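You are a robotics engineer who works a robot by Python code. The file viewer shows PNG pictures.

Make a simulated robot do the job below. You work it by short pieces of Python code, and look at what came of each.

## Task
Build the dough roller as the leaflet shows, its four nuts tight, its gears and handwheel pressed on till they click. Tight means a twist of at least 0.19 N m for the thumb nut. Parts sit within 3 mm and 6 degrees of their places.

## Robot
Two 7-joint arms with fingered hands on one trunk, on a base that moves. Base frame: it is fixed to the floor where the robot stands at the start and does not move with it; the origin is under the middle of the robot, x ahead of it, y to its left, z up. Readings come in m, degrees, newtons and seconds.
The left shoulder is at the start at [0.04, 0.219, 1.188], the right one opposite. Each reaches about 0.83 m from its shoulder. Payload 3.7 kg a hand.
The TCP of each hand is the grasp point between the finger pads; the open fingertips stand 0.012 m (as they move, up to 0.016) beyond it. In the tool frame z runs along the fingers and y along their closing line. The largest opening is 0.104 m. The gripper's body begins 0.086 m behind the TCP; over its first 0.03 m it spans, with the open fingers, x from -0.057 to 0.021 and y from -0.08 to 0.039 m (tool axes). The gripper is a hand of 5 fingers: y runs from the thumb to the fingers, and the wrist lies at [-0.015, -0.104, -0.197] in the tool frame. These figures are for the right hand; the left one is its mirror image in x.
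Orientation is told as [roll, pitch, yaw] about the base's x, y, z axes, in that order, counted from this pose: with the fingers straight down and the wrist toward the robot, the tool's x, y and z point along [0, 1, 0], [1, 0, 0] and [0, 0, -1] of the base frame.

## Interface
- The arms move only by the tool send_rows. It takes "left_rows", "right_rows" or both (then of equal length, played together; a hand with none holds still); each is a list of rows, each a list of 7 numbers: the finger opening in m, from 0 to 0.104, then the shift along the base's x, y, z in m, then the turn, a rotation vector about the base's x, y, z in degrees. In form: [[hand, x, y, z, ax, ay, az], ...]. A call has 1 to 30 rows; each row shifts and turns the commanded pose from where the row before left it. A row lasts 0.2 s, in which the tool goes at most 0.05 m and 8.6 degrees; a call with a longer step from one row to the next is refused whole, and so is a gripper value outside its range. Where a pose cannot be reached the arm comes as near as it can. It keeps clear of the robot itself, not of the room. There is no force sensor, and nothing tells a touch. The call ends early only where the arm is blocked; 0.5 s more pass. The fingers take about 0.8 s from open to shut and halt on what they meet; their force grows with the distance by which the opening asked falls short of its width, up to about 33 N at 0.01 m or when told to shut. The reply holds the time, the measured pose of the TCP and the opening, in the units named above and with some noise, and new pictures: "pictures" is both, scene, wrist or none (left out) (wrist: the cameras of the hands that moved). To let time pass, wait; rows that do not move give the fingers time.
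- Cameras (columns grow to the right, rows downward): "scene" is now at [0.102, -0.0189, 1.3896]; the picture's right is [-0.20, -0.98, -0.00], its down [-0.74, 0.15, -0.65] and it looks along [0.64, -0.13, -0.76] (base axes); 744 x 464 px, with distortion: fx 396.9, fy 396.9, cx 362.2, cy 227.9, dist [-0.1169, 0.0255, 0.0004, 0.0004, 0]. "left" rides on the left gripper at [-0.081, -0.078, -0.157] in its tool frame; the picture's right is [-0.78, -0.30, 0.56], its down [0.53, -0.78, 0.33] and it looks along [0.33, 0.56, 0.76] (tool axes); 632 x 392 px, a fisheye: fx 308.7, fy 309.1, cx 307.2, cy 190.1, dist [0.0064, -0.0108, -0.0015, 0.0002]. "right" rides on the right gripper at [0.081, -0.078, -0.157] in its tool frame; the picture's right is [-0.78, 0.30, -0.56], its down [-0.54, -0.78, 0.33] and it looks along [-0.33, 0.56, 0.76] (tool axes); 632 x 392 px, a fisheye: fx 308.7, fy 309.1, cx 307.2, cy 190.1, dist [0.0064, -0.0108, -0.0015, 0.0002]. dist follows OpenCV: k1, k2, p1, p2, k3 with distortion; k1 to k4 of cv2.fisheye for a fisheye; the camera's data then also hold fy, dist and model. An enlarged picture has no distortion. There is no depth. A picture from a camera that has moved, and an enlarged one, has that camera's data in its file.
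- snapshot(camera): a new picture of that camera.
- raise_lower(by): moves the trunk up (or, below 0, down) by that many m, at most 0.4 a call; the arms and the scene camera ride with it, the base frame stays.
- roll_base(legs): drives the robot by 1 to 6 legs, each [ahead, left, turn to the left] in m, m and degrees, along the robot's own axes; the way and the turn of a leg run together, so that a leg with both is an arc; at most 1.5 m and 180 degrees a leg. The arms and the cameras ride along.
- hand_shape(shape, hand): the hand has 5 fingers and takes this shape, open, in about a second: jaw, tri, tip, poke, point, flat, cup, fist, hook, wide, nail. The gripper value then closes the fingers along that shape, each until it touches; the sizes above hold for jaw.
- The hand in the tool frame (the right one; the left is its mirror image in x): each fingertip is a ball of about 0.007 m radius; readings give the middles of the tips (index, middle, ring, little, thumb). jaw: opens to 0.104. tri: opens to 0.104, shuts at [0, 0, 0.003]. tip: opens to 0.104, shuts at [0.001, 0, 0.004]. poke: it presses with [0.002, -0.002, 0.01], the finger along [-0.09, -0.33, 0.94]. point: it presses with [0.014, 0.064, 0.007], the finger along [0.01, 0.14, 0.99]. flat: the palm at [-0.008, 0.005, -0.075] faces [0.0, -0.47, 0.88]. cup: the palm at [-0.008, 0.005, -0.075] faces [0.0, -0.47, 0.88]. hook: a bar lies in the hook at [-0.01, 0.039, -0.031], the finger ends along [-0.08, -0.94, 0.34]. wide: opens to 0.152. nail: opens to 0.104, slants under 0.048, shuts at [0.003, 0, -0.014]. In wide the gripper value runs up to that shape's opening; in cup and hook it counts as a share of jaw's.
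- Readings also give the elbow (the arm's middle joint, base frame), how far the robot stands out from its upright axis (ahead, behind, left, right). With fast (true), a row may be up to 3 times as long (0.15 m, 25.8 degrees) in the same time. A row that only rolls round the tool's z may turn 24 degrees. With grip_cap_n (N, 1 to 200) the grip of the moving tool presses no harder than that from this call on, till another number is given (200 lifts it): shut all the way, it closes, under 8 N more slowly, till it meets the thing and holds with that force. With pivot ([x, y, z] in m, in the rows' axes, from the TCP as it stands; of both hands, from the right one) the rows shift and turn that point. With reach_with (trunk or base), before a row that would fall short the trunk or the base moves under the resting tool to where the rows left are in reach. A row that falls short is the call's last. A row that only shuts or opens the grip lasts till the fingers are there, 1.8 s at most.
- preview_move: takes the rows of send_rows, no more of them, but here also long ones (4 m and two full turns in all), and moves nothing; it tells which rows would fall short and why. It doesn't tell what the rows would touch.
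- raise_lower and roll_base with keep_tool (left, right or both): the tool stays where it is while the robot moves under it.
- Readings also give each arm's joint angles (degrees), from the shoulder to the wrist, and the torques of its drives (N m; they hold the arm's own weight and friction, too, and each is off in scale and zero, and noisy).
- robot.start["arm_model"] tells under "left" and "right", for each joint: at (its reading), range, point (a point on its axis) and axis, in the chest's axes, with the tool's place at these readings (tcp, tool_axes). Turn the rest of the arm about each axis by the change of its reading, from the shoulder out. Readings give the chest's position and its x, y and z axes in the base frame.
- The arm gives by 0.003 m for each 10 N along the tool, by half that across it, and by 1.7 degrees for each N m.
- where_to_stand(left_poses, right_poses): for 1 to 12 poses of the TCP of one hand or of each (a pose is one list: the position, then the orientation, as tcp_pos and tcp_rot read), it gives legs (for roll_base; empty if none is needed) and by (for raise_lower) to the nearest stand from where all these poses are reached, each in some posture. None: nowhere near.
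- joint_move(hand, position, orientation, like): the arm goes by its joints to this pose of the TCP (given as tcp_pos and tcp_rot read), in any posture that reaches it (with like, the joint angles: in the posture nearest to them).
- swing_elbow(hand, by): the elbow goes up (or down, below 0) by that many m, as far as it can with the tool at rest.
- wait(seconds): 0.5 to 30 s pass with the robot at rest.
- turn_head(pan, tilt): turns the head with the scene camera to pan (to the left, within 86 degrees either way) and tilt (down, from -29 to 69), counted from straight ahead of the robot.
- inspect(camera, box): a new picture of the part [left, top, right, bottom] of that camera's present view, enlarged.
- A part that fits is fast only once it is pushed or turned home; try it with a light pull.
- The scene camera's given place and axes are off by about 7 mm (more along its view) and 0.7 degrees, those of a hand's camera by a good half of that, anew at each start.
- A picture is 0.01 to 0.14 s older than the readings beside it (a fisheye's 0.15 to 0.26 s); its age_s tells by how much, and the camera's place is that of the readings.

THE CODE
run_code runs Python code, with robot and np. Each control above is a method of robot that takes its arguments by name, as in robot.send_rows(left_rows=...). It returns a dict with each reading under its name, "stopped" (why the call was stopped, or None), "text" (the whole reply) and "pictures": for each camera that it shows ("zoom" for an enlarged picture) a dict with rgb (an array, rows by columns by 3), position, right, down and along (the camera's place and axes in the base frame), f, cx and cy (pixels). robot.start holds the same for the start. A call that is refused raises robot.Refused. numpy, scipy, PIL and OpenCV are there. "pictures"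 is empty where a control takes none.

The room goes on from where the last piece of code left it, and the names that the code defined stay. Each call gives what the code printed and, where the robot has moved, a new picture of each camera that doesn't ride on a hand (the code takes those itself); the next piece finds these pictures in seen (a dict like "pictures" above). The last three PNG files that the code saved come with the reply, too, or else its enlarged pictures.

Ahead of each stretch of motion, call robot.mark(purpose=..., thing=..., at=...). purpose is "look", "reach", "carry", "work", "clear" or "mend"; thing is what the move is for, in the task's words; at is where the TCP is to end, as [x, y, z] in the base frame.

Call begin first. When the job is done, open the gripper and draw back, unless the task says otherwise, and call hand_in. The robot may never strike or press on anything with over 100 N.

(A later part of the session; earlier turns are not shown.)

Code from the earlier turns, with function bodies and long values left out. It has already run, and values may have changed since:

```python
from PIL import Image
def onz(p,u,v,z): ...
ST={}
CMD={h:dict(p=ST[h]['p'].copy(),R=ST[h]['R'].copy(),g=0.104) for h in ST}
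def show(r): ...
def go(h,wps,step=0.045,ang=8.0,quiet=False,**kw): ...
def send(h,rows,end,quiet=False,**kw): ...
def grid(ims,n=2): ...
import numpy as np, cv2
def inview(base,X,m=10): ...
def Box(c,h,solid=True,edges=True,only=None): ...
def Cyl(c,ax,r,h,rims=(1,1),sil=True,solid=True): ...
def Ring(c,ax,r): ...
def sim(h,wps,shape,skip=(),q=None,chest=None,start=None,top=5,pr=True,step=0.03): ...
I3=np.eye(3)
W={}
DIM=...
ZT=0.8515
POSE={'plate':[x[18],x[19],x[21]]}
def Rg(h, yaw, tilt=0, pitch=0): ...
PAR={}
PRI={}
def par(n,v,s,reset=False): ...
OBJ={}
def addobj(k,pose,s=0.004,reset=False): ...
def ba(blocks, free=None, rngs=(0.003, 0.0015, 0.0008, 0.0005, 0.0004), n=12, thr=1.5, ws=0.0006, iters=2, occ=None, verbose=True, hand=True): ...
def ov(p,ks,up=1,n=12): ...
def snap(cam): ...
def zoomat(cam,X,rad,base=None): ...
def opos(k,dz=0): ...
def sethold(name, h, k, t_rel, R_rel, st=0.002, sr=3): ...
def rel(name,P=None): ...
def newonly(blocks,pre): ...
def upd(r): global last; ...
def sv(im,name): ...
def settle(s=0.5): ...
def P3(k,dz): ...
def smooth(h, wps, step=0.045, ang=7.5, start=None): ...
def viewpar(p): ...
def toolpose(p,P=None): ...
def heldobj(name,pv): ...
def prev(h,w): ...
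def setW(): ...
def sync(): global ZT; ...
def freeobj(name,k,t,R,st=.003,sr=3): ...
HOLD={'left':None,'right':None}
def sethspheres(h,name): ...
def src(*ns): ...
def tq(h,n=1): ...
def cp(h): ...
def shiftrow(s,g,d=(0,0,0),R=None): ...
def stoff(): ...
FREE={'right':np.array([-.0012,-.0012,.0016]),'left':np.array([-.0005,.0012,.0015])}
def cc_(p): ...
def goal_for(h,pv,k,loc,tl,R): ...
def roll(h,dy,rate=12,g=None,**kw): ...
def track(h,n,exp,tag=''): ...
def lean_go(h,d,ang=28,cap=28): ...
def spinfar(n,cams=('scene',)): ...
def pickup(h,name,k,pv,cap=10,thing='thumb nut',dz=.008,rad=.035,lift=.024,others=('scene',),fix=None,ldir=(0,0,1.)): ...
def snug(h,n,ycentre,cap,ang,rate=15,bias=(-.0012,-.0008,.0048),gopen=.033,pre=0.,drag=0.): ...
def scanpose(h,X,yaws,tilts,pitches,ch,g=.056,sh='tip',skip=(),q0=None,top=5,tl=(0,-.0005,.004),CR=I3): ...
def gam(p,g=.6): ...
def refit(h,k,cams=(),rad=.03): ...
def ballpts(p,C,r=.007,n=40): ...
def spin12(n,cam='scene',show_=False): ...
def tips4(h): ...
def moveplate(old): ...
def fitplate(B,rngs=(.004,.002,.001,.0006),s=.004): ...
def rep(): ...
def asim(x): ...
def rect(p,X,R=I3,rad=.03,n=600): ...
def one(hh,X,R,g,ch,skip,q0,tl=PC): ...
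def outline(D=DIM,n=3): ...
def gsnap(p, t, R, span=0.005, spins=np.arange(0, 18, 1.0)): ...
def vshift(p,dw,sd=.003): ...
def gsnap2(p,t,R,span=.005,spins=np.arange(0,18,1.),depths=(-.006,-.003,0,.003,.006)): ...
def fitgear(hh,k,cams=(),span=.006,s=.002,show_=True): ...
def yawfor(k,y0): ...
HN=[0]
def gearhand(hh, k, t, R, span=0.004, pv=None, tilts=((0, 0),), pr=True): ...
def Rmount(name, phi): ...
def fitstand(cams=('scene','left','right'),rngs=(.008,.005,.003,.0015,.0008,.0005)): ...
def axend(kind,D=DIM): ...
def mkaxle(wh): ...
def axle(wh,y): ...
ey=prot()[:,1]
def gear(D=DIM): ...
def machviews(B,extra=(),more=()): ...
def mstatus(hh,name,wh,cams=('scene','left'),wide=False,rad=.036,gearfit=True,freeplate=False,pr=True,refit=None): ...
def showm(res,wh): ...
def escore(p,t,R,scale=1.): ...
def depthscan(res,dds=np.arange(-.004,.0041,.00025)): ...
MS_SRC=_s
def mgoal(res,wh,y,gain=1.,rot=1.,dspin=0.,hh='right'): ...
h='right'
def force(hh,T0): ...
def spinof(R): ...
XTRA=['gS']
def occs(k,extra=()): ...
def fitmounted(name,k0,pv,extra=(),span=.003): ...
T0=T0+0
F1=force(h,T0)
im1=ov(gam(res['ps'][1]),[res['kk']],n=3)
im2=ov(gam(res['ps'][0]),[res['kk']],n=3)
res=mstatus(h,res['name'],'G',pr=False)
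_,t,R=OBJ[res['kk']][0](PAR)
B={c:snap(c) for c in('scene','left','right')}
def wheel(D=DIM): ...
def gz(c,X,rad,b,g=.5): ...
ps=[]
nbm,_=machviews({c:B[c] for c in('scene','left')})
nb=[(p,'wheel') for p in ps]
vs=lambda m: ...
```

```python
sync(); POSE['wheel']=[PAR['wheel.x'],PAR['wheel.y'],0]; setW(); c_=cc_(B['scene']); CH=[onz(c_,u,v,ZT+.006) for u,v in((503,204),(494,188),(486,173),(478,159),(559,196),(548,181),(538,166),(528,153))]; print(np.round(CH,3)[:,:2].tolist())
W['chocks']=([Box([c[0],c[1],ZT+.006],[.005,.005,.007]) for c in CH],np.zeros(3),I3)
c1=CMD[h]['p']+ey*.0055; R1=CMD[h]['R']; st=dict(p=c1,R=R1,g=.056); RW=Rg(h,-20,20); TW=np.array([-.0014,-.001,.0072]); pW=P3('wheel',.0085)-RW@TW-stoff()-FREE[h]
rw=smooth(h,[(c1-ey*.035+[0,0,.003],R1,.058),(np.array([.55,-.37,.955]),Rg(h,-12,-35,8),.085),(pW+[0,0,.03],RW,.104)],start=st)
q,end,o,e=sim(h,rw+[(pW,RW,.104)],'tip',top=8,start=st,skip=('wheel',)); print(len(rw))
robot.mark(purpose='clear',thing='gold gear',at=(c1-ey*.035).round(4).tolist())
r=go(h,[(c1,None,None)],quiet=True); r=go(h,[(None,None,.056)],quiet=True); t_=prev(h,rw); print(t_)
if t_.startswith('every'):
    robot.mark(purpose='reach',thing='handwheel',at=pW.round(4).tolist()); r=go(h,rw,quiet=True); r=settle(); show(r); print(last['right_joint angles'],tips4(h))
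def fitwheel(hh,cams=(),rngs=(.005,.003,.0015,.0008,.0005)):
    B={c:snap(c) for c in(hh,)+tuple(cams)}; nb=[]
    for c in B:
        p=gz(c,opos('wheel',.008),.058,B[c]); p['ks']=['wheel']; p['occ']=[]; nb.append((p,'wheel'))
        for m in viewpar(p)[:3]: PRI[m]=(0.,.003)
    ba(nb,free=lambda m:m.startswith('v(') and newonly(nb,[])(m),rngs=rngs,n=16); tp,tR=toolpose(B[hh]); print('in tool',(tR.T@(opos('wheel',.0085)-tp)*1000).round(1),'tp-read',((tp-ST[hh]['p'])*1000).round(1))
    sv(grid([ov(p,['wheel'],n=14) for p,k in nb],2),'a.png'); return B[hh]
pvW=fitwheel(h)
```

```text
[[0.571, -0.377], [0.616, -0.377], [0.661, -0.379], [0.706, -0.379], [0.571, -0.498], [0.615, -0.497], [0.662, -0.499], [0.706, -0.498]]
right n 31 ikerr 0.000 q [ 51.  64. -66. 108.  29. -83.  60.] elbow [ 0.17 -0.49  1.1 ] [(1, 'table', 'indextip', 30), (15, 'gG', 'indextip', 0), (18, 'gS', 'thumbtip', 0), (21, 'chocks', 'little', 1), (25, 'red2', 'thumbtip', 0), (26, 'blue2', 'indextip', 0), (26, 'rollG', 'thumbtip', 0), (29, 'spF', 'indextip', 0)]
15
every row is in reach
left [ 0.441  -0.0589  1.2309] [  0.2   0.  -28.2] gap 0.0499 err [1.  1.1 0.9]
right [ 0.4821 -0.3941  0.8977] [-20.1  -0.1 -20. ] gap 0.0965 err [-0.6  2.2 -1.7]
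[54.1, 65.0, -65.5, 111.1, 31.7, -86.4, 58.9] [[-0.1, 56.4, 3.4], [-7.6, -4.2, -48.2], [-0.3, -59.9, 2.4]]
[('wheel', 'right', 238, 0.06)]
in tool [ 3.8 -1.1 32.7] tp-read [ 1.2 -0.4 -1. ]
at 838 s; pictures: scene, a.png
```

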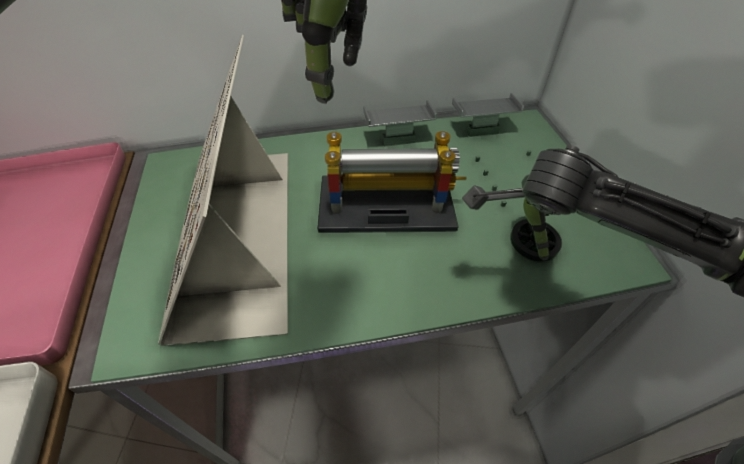

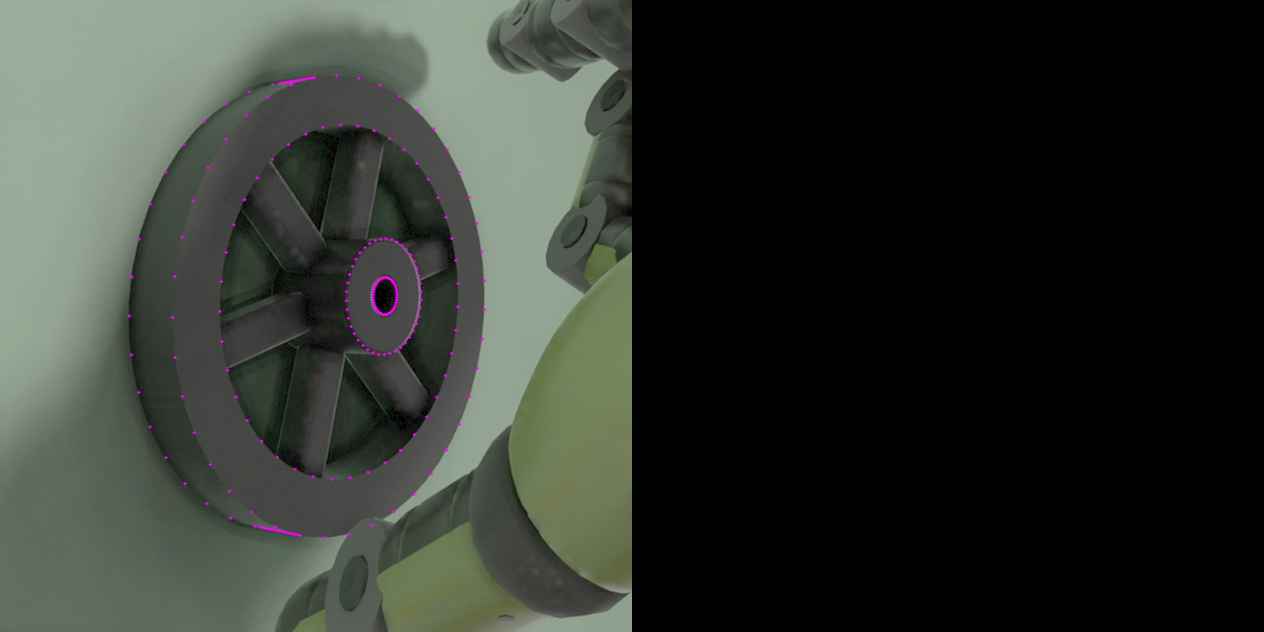

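```python
TW=np.array([-.0014,-.0015,.0070]); c=goal_for(h,pvW,'wheel',(0,0,.0085),TW,RW)-(ST[h]['p']-CMD[h]['p']); T0=tq(h); r=go(h,[(c,RW,.104,.012)],quiet=True); r=settle(); pvW=fitwheel(h); print(tips4(h),force(h,T0))
tp,tR=toolpose(pvW); e=opos('wheel',.0085)-tp-tR@TW; print('error',(e*1000).round(1))
def wheelhand(hh,k,t,R,pv=None,rngs=(.003,.0015,.0008,.0005),pr=False):
    pv=pv or snap(hh); HN[0]+=1; name=f'wheel_h{HN[0]}'; sethold(name,hh,'wheel',t,R,.003,5); kk=heldobj(name,pv); p=gz(hh,opos(kk,.008),.058,pv); p['ks']=[kk]; p['occ']=[]
    ba([(p,kk)],free=lambda m:m.startswith(name+'.'),rngs=rngs,n=16,verbose=False); t2,R2=rel(name)
    if pr: print([s[2:4] for s in ba.stats],'centre in tool',((t2+R2[:,2]*.006)*1000).round(2),'axis',np.degrees(np.arcsin(R2[:2,2])).round(2),'moved',((t2-t)*1000).round(2))
    return name,kk,pv,p
if np.linalg.norm(e[:2])<.0022 and abs(e[2])<.0022:
    _,t,Ro=OBJ['wheel'][0](PAR); rl=(tR.T@(t-tp),tR.T@Ro); s=cp(h); r=send(h,shiftrow(s,0.)*2,s,quiet=True,grip_cap_n=14); print(tips4(h),ST[h]['g'])
    if ST[h]['g']>.07:
        robot.mark(purpose='carry',thing='handwheel',at=axle('G',-.13).round(4).tolist())
        r=go(h,[(CMD[h]['p']+[0,0,.006],None,None,.003),(CMD[h]['p']+[0,0,.025],None,None,.012)],quiet=True); r=settle(); print(tips4(h),ST[h]['g'])
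        nW,kW,pvW,p2=wheelhand(h,'wheel',*rl,pr=True); sv(ov(p2,p2['ks'],n=14),'a.png')
```

```text
[('wheel', 'right', 203, 0.07)]
in tool [-1.6 -1.4  7.2] tp-read [ 2.2  1.4 -1.7]
[[-0.1, 56.4, 3.4], [-7.6, -4.2, -48.2], [-0.3, -59.9, 2.4]] [-0.7 -0.3  1.2]
error [-0.  -0.2 -0.1]
[[0.1, 48.6, 5.1], [-7.9, -4.6, -54.9], [-0.4, -46.8, 3.1]] 0.0865
[[-0.7, 48.6, 5.3], [-7.8, -2.1, -59.4], [0.1, -46.6, 2.8]] 0.0865
[(186, 0.06)] centre in tool [-0.09  0.65  9.14] axis [-20.75  -0.12] moved [ 0.68  2.11 -0.44]
at 846 s; pictures: scene, a.png
```

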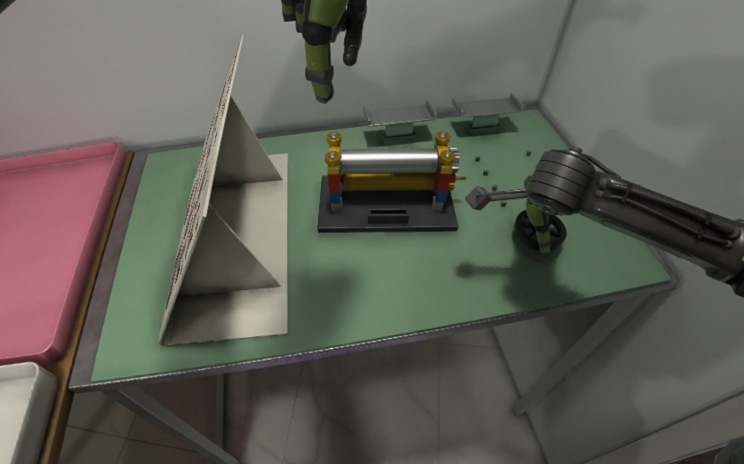

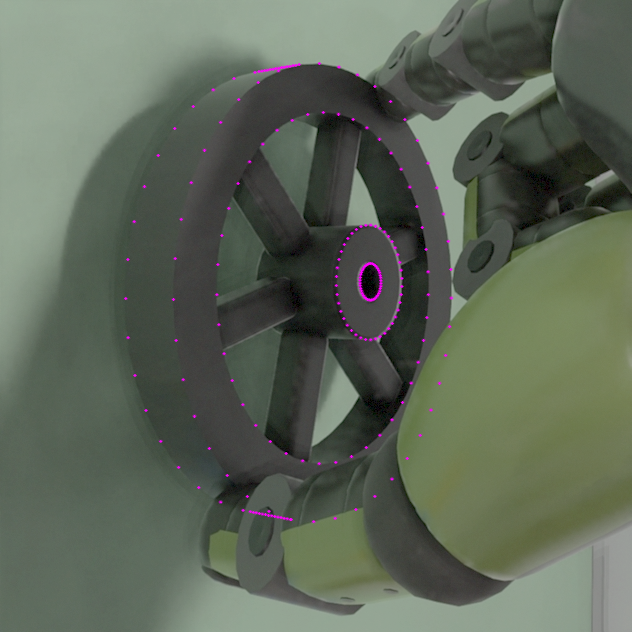

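```python
print(MS_SRC)
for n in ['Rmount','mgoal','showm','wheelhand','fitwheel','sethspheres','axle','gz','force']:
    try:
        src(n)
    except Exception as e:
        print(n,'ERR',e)
print(nW, rel(nW))
print(CMD['right'])
```

```text
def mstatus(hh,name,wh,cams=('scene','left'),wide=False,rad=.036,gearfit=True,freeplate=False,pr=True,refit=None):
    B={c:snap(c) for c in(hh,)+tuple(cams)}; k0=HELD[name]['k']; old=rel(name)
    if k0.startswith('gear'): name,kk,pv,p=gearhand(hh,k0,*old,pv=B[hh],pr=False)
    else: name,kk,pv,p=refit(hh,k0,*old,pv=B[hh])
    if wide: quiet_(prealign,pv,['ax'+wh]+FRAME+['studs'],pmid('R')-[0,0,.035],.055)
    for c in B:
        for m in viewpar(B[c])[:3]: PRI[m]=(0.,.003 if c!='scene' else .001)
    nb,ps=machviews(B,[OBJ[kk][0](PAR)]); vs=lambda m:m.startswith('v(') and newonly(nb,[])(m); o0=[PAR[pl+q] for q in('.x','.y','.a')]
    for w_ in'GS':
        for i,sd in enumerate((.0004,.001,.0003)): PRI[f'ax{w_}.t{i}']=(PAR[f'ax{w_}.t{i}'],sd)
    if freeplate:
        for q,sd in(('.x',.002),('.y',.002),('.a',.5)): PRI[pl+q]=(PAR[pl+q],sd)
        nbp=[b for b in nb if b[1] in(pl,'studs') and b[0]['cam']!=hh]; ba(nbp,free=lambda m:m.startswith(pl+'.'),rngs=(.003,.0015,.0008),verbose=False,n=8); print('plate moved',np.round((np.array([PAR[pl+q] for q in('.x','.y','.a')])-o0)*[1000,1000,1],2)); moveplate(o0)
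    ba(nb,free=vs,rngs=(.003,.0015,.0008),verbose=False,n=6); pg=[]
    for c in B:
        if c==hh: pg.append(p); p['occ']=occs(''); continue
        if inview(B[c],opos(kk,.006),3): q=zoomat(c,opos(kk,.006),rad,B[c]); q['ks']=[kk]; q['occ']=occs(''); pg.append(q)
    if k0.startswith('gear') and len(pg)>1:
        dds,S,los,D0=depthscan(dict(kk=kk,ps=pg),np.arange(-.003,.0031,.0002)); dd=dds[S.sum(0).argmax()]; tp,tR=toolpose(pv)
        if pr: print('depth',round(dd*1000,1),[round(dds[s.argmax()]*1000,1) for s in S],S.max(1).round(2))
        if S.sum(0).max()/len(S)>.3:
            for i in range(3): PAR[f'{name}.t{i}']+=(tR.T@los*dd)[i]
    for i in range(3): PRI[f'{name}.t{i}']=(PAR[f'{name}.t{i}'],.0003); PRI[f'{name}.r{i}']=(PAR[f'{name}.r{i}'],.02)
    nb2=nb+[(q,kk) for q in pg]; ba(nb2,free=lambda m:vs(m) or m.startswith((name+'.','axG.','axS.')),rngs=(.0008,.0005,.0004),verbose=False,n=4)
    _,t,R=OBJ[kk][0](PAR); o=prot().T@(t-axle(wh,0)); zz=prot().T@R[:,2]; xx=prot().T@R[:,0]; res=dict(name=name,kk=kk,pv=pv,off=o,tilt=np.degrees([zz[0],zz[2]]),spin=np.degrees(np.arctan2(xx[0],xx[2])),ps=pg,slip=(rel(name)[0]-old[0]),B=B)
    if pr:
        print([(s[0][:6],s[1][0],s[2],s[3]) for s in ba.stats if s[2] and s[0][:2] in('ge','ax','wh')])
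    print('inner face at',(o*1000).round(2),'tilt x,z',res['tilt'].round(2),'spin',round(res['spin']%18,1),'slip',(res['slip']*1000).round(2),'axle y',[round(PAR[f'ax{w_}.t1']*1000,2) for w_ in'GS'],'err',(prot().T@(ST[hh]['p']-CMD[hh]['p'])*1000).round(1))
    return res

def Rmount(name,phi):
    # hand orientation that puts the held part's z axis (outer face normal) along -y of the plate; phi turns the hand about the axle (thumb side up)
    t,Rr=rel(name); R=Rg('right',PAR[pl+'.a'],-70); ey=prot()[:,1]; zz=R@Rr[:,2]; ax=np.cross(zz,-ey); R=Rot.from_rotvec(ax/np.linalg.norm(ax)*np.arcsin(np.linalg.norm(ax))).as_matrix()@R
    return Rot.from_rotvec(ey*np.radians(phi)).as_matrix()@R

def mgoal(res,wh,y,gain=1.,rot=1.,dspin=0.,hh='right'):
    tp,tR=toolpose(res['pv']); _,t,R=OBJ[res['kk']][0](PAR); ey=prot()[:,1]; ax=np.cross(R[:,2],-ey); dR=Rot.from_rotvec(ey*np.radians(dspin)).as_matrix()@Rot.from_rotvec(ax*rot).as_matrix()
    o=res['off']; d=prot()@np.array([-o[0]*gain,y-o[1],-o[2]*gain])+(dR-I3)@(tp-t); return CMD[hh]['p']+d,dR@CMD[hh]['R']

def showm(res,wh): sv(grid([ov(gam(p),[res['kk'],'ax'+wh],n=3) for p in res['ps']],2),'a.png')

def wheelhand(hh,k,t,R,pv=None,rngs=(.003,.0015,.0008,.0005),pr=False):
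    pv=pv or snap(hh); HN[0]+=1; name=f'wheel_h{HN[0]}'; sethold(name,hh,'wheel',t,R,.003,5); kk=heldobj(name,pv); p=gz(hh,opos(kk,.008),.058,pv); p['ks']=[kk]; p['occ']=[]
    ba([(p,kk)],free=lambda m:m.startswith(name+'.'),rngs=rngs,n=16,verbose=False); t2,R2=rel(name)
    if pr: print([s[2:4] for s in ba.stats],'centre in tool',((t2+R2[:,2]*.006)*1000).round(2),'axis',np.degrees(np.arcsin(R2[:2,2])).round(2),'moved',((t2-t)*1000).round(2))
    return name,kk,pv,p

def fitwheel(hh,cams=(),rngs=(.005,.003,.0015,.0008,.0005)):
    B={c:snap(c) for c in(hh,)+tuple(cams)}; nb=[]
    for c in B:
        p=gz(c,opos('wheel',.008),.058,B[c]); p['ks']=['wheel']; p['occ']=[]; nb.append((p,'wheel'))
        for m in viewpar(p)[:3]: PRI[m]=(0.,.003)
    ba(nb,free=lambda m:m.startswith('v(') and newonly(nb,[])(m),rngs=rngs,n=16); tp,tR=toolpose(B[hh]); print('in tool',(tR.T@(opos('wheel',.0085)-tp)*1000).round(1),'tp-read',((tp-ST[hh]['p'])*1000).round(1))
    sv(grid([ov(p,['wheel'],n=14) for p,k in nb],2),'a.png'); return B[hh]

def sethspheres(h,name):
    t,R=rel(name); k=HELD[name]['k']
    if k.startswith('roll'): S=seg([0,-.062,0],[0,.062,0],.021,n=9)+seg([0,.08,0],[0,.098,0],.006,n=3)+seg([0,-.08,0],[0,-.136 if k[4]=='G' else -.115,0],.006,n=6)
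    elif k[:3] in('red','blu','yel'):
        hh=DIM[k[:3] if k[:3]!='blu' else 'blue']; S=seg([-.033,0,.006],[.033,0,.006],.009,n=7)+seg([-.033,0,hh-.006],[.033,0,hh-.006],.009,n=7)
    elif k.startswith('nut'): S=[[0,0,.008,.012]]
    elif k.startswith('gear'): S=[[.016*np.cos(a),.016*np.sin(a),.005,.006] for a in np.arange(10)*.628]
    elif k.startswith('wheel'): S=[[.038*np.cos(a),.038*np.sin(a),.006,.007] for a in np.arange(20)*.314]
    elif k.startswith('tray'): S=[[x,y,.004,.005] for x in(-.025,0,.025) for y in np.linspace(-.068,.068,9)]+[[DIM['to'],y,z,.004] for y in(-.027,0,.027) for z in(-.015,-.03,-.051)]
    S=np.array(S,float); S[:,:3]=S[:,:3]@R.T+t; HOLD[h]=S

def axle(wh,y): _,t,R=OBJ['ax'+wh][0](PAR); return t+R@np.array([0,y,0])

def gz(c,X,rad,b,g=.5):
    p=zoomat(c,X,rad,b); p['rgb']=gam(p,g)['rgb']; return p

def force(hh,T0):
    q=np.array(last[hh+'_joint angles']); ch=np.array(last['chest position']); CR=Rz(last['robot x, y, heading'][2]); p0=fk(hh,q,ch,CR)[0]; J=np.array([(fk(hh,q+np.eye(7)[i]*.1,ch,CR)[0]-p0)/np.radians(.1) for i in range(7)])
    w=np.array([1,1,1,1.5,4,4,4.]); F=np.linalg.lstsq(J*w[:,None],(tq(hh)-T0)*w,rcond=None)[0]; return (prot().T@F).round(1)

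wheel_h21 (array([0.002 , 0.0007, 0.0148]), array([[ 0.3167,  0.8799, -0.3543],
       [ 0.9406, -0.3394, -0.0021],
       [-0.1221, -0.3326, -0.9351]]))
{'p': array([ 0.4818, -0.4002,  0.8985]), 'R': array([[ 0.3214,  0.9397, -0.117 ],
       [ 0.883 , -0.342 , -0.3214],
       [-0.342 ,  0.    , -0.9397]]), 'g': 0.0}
at 846 s; pictures: none, as the robot has not moved
```

```python
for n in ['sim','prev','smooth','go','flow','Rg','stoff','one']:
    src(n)
POSE.pop('wheel',None); W.pop('wheel',None); sethspheres('right',nW)
print(list(W.keys()))
print(last['right_joint angles'], last['right_elbow'] if 'right_elbow' in last else [k for k in last.keys()])
```

```text
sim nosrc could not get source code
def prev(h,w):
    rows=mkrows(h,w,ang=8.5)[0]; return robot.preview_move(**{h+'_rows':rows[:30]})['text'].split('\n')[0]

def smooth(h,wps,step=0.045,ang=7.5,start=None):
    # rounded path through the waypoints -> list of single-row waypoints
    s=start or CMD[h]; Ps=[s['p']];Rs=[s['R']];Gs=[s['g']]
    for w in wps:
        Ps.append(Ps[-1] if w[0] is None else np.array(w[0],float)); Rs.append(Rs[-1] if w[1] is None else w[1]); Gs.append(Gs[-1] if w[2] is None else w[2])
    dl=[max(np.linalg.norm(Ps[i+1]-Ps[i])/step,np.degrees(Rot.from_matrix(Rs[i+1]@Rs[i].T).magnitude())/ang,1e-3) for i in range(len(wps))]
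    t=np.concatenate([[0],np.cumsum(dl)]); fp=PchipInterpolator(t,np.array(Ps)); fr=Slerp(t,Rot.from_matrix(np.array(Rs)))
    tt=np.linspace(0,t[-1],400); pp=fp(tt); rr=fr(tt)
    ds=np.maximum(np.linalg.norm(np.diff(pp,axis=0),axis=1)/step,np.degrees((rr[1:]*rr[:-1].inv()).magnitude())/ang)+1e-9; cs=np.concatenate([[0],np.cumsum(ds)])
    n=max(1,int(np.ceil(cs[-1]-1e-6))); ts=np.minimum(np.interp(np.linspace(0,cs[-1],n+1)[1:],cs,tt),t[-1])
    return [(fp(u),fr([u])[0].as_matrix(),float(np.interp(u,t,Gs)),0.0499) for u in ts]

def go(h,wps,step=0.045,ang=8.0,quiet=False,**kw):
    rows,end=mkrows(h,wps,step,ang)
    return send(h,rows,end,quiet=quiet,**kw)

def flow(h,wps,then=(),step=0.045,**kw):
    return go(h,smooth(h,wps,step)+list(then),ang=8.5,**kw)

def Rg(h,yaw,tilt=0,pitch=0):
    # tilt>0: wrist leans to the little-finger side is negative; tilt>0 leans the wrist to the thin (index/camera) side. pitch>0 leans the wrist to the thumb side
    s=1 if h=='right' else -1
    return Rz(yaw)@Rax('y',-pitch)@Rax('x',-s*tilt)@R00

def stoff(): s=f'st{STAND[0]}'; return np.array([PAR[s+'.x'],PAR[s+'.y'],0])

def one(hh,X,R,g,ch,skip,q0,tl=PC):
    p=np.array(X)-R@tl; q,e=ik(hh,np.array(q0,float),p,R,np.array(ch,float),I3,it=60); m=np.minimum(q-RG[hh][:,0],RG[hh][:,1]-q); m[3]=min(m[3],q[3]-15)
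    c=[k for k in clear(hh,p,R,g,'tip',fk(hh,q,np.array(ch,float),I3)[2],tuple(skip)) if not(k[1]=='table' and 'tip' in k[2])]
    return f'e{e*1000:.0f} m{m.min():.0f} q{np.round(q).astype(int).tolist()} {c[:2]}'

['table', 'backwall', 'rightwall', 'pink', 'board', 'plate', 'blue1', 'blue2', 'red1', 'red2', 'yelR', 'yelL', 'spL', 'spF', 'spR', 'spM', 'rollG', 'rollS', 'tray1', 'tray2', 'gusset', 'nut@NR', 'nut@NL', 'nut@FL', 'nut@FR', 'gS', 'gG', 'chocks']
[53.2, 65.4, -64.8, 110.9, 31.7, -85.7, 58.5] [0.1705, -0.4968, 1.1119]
at 846 s; pictures: none, as the robot has not moved
```

```python
import inspect as _i
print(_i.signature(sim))
for phi in (10,18,25):
    RM=Rmount(nW,phi); pH=axle('G',-.1407-.012)-RM@rel(nW)[0]-stoff()+[0,0,.002]
    w=smooth('right',[((0.55,-0.37,0.96),Rg('right',-12,-35,8),None),(pH,RM,None)])
    pE=pH+ey*(.012+.0187)
    print(phi,pH.round(4),len(w))
    r=sim('right',w+[(pE,RM,None)],'tip')
    print(np.round(r[0]),r[2:] )
    print(prev('right',w))
```

```text
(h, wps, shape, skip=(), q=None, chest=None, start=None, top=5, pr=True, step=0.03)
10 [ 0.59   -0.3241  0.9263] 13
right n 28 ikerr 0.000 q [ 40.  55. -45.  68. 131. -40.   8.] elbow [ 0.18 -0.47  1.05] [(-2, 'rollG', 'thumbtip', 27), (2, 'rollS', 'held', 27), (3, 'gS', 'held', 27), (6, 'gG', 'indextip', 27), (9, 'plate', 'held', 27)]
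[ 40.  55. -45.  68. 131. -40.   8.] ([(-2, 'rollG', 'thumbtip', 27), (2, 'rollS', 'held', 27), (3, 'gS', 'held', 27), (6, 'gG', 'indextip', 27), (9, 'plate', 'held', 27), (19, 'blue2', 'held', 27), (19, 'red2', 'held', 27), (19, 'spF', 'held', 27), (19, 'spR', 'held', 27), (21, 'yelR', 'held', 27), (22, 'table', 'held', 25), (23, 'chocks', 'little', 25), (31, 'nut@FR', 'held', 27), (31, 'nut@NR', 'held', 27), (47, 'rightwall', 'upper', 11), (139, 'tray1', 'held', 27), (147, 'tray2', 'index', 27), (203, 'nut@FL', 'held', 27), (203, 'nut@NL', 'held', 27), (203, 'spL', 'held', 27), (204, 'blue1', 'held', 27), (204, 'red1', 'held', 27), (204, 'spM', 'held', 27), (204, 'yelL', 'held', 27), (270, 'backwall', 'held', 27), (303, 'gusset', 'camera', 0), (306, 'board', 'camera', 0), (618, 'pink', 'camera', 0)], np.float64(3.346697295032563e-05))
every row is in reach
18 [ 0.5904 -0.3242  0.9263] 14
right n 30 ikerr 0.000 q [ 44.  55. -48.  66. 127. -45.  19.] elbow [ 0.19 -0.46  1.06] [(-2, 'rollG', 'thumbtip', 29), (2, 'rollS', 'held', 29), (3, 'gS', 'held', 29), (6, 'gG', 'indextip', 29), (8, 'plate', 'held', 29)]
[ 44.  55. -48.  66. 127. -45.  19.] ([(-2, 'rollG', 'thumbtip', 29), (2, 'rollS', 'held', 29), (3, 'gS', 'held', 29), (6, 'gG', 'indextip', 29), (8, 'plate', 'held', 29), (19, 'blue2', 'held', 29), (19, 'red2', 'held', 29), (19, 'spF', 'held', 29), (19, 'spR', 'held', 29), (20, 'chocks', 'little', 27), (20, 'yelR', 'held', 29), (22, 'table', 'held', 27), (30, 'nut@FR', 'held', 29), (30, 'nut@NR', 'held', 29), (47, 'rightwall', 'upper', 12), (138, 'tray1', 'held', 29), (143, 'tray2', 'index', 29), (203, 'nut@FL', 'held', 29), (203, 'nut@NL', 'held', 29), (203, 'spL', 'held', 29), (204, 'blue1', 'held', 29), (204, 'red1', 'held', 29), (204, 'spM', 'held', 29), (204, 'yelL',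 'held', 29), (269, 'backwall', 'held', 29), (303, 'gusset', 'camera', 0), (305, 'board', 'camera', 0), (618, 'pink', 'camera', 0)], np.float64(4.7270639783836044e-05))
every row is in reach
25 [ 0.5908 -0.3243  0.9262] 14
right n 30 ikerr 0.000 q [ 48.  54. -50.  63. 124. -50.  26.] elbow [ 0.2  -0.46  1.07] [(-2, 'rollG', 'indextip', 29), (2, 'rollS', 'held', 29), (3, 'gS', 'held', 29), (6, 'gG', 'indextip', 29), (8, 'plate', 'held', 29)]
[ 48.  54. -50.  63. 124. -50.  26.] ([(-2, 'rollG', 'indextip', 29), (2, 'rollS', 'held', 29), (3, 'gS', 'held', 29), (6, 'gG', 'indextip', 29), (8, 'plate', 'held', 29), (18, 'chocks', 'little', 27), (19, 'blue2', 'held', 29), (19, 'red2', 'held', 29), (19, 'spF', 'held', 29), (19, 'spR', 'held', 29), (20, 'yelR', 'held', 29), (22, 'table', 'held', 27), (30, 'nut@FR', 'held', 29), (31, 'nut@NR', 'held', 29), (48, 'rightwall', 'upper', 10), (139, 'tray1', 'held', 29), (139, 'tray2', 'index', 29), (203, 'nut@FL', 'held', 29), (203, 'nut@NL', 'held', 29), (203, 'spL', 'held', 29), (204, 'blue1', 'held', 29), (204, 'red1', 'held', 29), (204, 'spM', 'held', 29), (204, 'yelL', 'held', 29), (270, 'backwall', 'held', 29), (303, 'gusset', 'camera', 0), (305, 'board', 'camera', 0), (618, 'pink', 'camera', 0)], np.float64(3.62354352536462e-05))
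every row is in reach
at 846 s; pictures: scene
```

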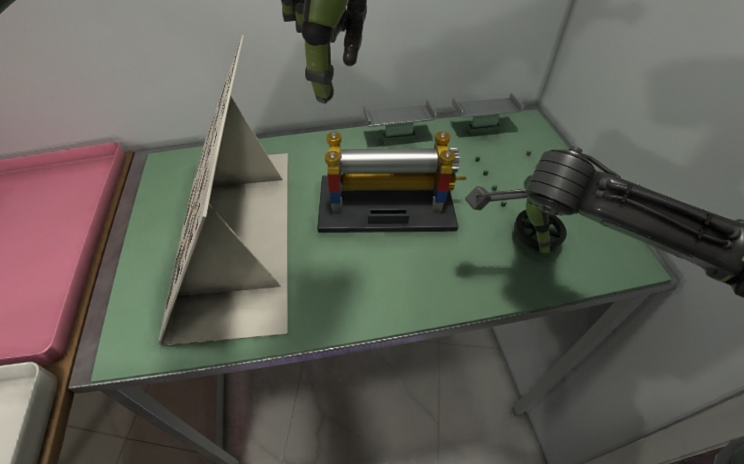

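```python
RM=Rmount(nW,18); pH=axle('G',-.1407-.012)-RM@rel(nW)[0]-stoff()+[0,0,.002]
w=smooth('right',[((0.55,-0.375,0.955),Rg('right',-12,-38,8),None),(pH,RM,None)])
tW,RW=rel(nW)
for p,R,g,s in w:
    c=p+R@tW+stoff(); n=(R@RW)[:,2]; tip=axle('G',-.1407); d=tip-c
    low=c[2]-.0442*np.sqrt(1-n[2]**2)+min(0,n[2]*.012)
    print((p*1000).round(), 'tip behind inner face',round(-d@n*1000,1),'lat',round(np.linalg.norm(d-(d@n)*n)*1000),'low',round((low-ZT)*1000))
r=sim('right',w,'tip')
```

```text
[ 490. -400.  911.] tip behind inner face -5.7 lat 148 low 34
[ 499. -398.  923.] tip behind inner face 20.1 lat 137 low 40
[ 507. -396.  932.] tip behind inner face 41.6 lat 122 low 45
[ 516. -393.  940.] tip behind inner face 58.4 lat 104 low 48
[ 524. -390.  946.] tip behind inner face 70.3 lat 85 low 50
[ 532. -386.  951.] tip behind inner face 77.4 lat 66 low 52
[ 540. -381.  954.] tip behind inner face 80.0 lat 48 low 52
[ 547. -377.  955.] tip behind inner face 78.6 lat 31 low 51
[ 555. -371.  955.] tip behind inner face 73.2 lat 21 low 50
[ 562. -365.  952.] tip behind inner face 64.2 lat 16 low 47
[ 570. -356.  948.] tip behind inner face 52.6 lat 13 low 43
[ 577. -346.  943.] tip behind inner face 39.4 lat 12 low 37
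[ 584. -335.  935.] tip behind inner face 25.5 lat 8 low 30
[ 590. -324.  926.] tip behind inner face 12.0 lat 2 low 22
right n 28 ikerr 0.000 q [ 44.  56. -48.  62. 131. -49.  14.] elbow [ 0.19 -0.47  1.07] [(15, 'rollG', 'indextip', 27), (20, 'chocks', 'little', 27), (22, 'table', 'held', 27), (30, 'plate', 'held', 27), (33, 'rollS', 'held', 27)]
at 846 s; pictures: none, as the robot has not moved
```

```python
robot.mark(purpose='carry',thing='handwheel',at=[float(v) for v in pH])
go('right',w,ang=8.5,grip_cap_n=14); settle(); show()
res=mstatus('right',nW,'G',wide=True,refit=wheelhand,rad=.058); nW=res['name']; showm(res,'G')
print(last['right_joint angles'])
```

```text
left [ 0.4414 -0.0588  1.2308] [  0.2   0.  -28.1] gap 0.0499 err [1.4 1.2 0.8]
right [ 0.5905 -0.3222  0.9246] [ 69.3  18.  -10.1] gap 0.0866 err [ 0.1  2.  -1.7]
Traceback (most recent call last):
  File "code297", line 2, in <module>
    go('right',w,ang=8.5,grip_cap_n=14); settle(); show()
                                                   ~~~~^^
TypeError: show() missing 1 required positional argument: 'r'
at 849 s; pictures: scene
```

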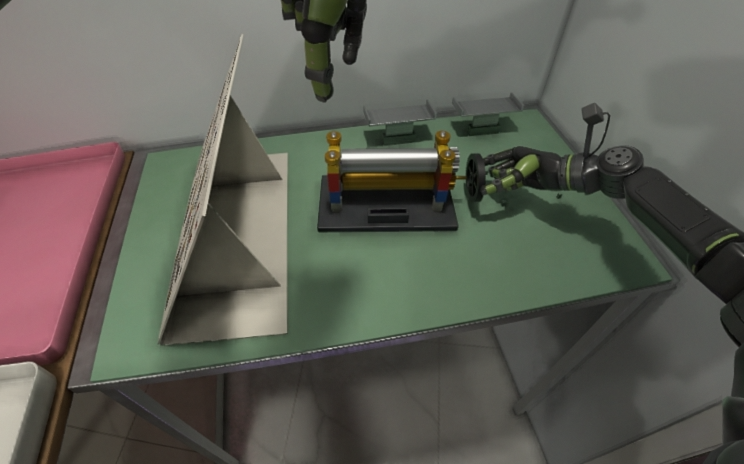

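```python
res=mstatus('right',nW,'G',wide=True,refit=wheelhand,rad=.058); nW=res['name']; showm(res,'G')
print(last['right_joint angles'])
```

```text
prealign 0.21 [ 1.  -2.6 -1.  -0.3  0.2  0.6]
[('axS', 'r', 14, 0.18), ('axG', 's', 18, 0.05), ('axG', 'l', 16, 0.12), ('wheel_', 'r', 48, 0.08), ('wheel_', 's', 47, 0.1), ('wheel_', 'l', 44, 0.11)]
inner face at [   0.21 -152.18   -1.06] tilt x,z [0.85 1.42] spin 16.2 slip [-0.77 -0.31  0.73] axle y [-0.22, -1.03] err [-0.6  1.9 -1.6]
[43.9, 56.9, -47.9, 63.5, 130.2, -48.1, 15.3]
at 849 s; pictures: a.png
```

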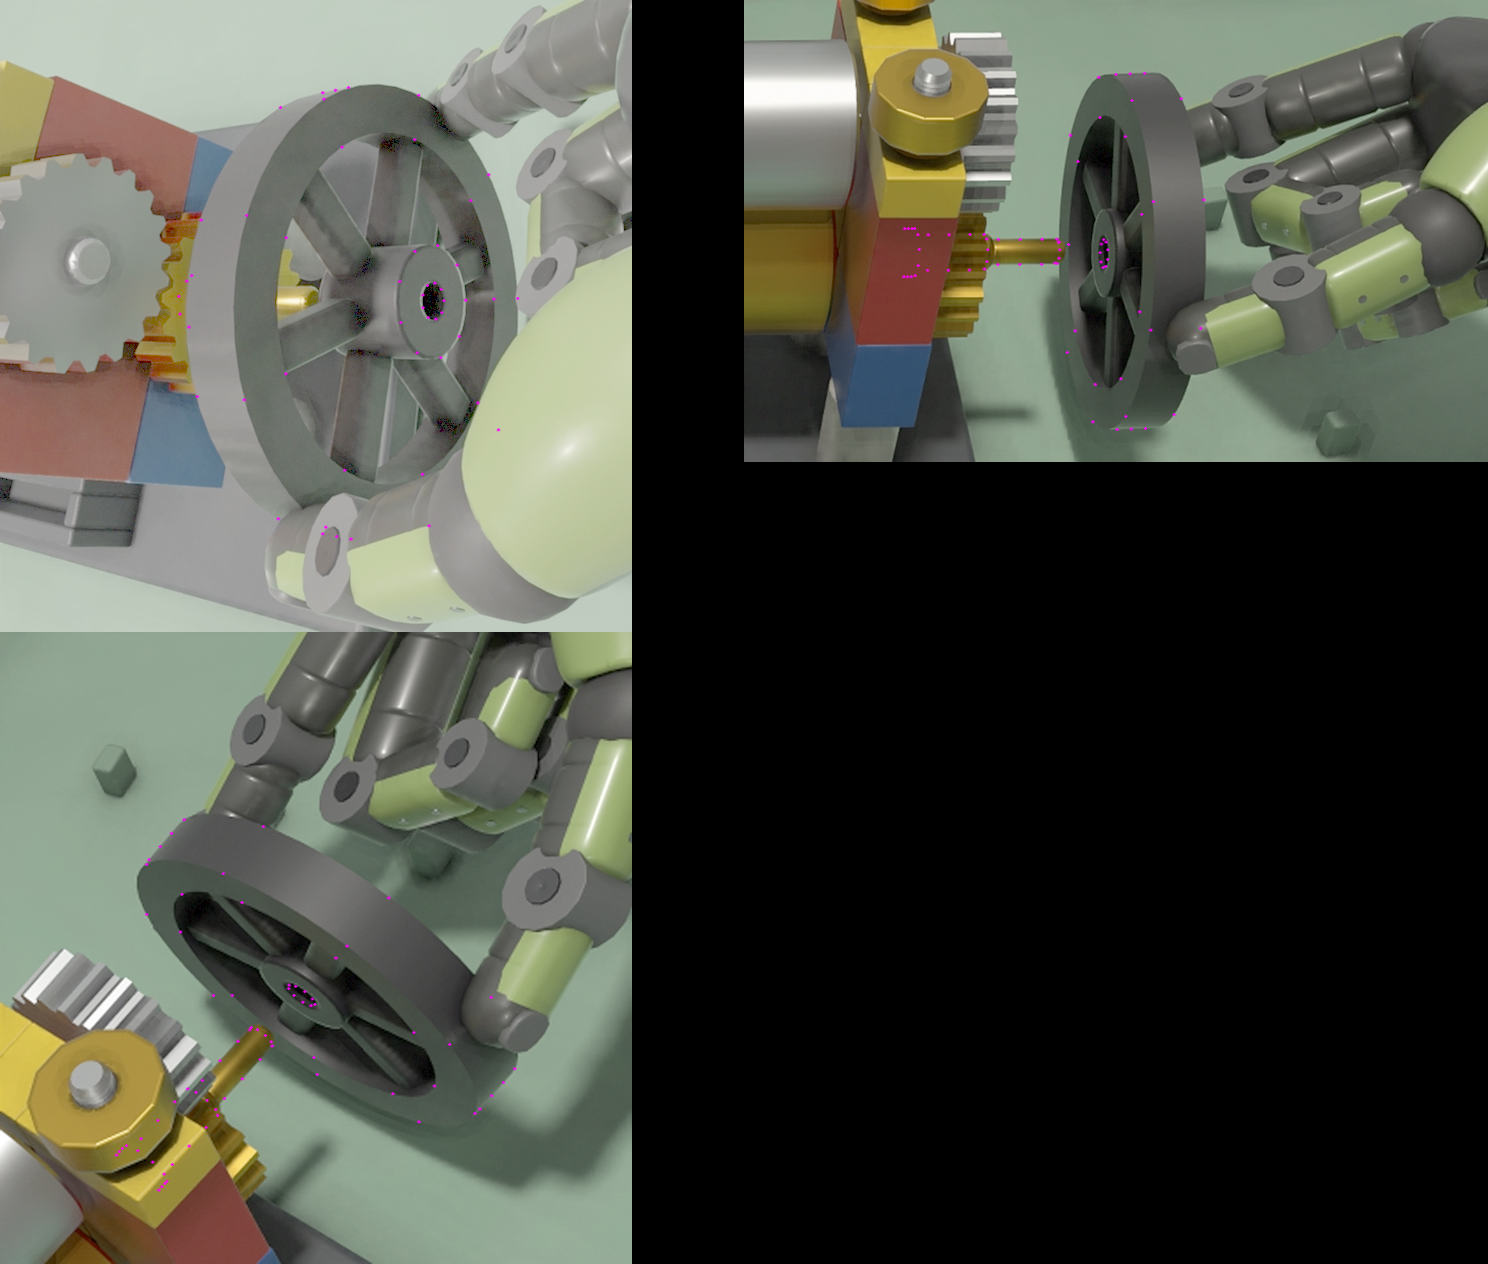

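```python
p_,R_=mgoal(res,'G',-.1428)
robot.mark(purpose='carry',thing='handwheel',at=[float(v) for v in p_])
go('right',[(p_,R_,None,.006)],quiet=True); settle()
res=mstatus('right',nW,'G',refit=wheelhand,rad=.058); nW=res['name']; showm(res,'G')
```

```text
[('axS', 'r', 14, 0.23), ('axG', 's', 20, 0.11), ('axG', 'l', 16, 0.13), ('wheel_', 'r', 54, 0.07), ('wheel_', 's', 48, 0.09), ('wheel_', 'l', 45, 0.12)]
inner face at [   0.28 -142.68    0.29] tilt x,z [-0.25  0.02] spin 16.2 slip [0.35 0.01 0.07] axle y [-0.21, -1.02] err [-1.9  0.4 -1.7]
at 851 s; pictures: scene, a.png
```

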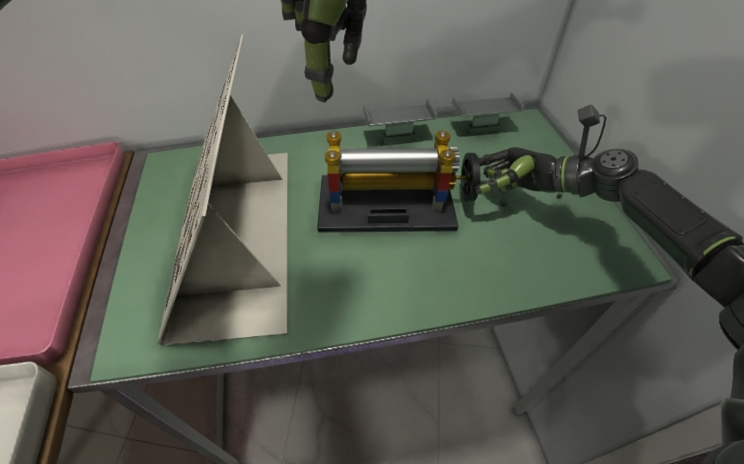

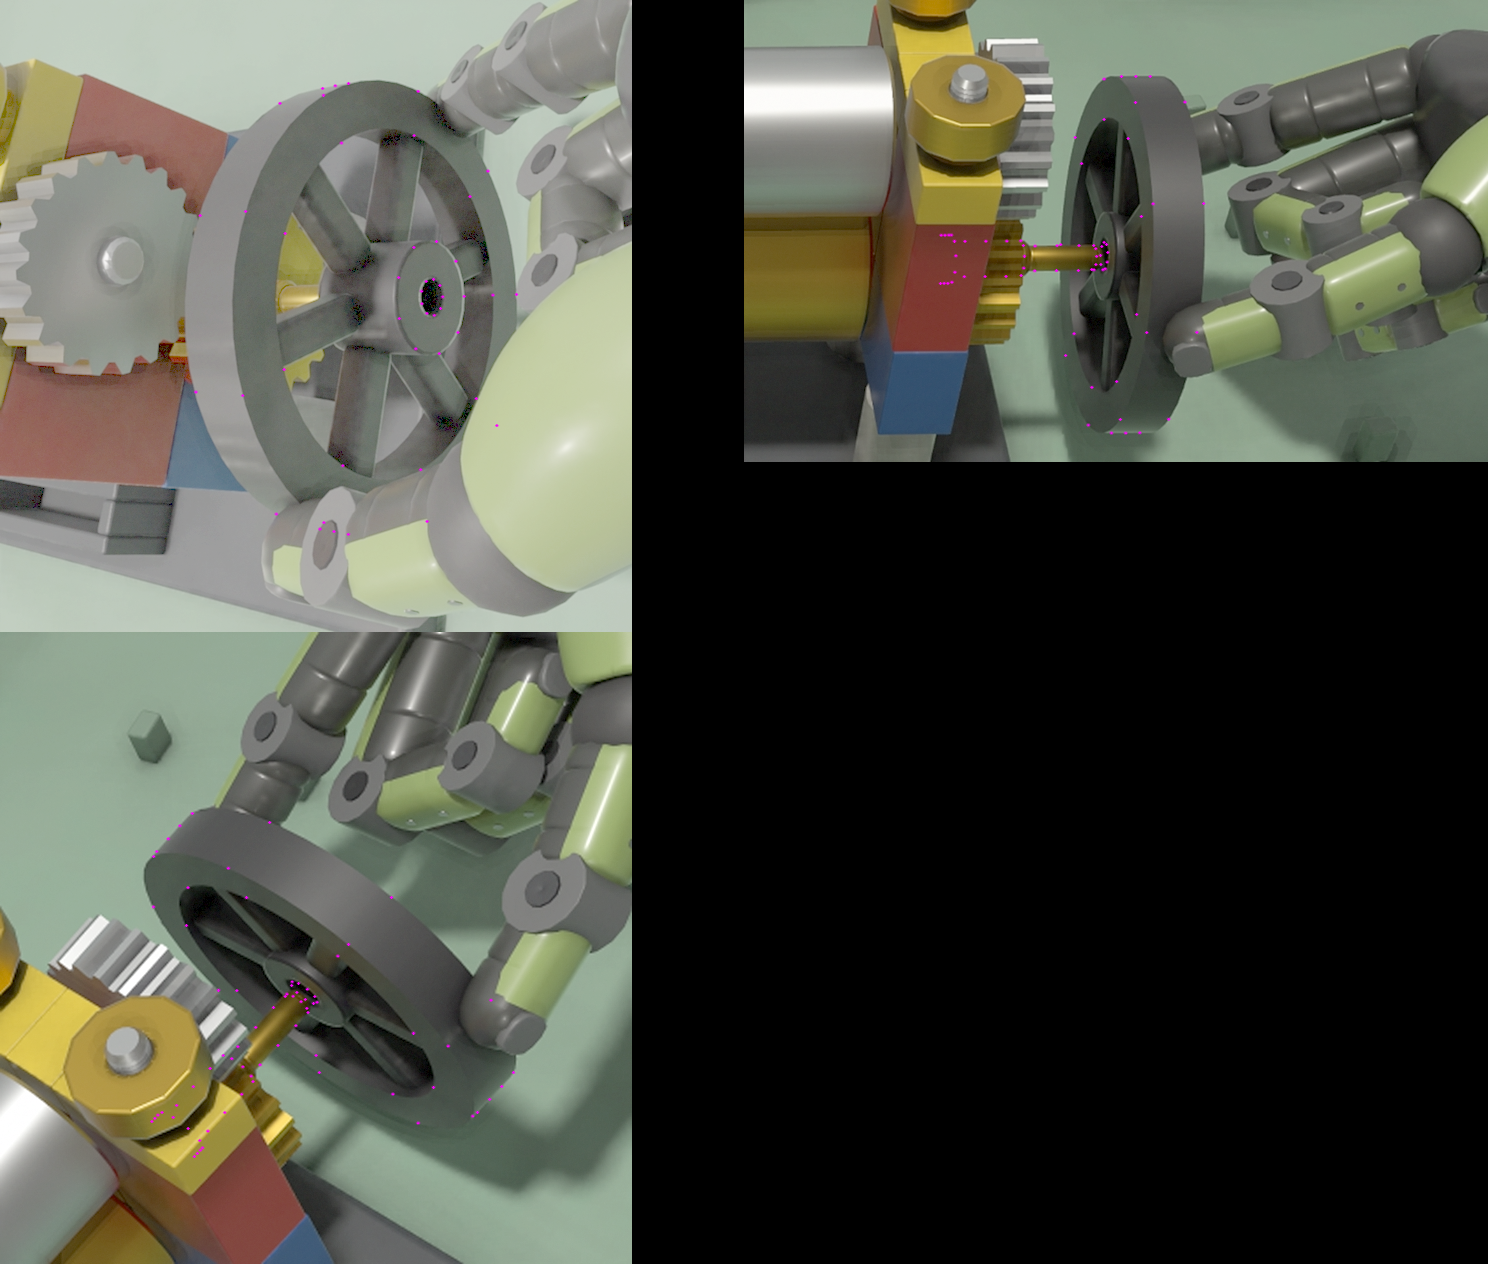

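```python
p_,R_=mgoal(res,'G',-.1235,gain=.7)
T0=tq('right')
robot.mark(purpose='work',thing='handwheel',at=[float(v) for v in p_])
go('right',[(p_,R_,None,.003)],quiet=True); settle()
res=mstatus('right',nW,'G',refit=wheelhand,rad=.058); nW=res['name']; showm(res,'G'); print(force('right',T0))
```

```text
[('axS', 'r', 7, 0.08), ('axG', 's', 4, 0.34), ('wheel_', 'r', 50, 0.07), ('wheel_', 's', 31, 0.13), ('wheel_', 'l', 28, 0.12)]
inner face at [  -0.12 -124.5    -0.21] tilt x,z [-0.16  0.02] spin 16.3 slip [-0.12 -0.   -0.08] axle y [-0.25, -0.8] err [-1.1  0.7 -1.3]
[ 0.9  2.4 -0.9]
at 853 s; pictures: scene, a.png
```

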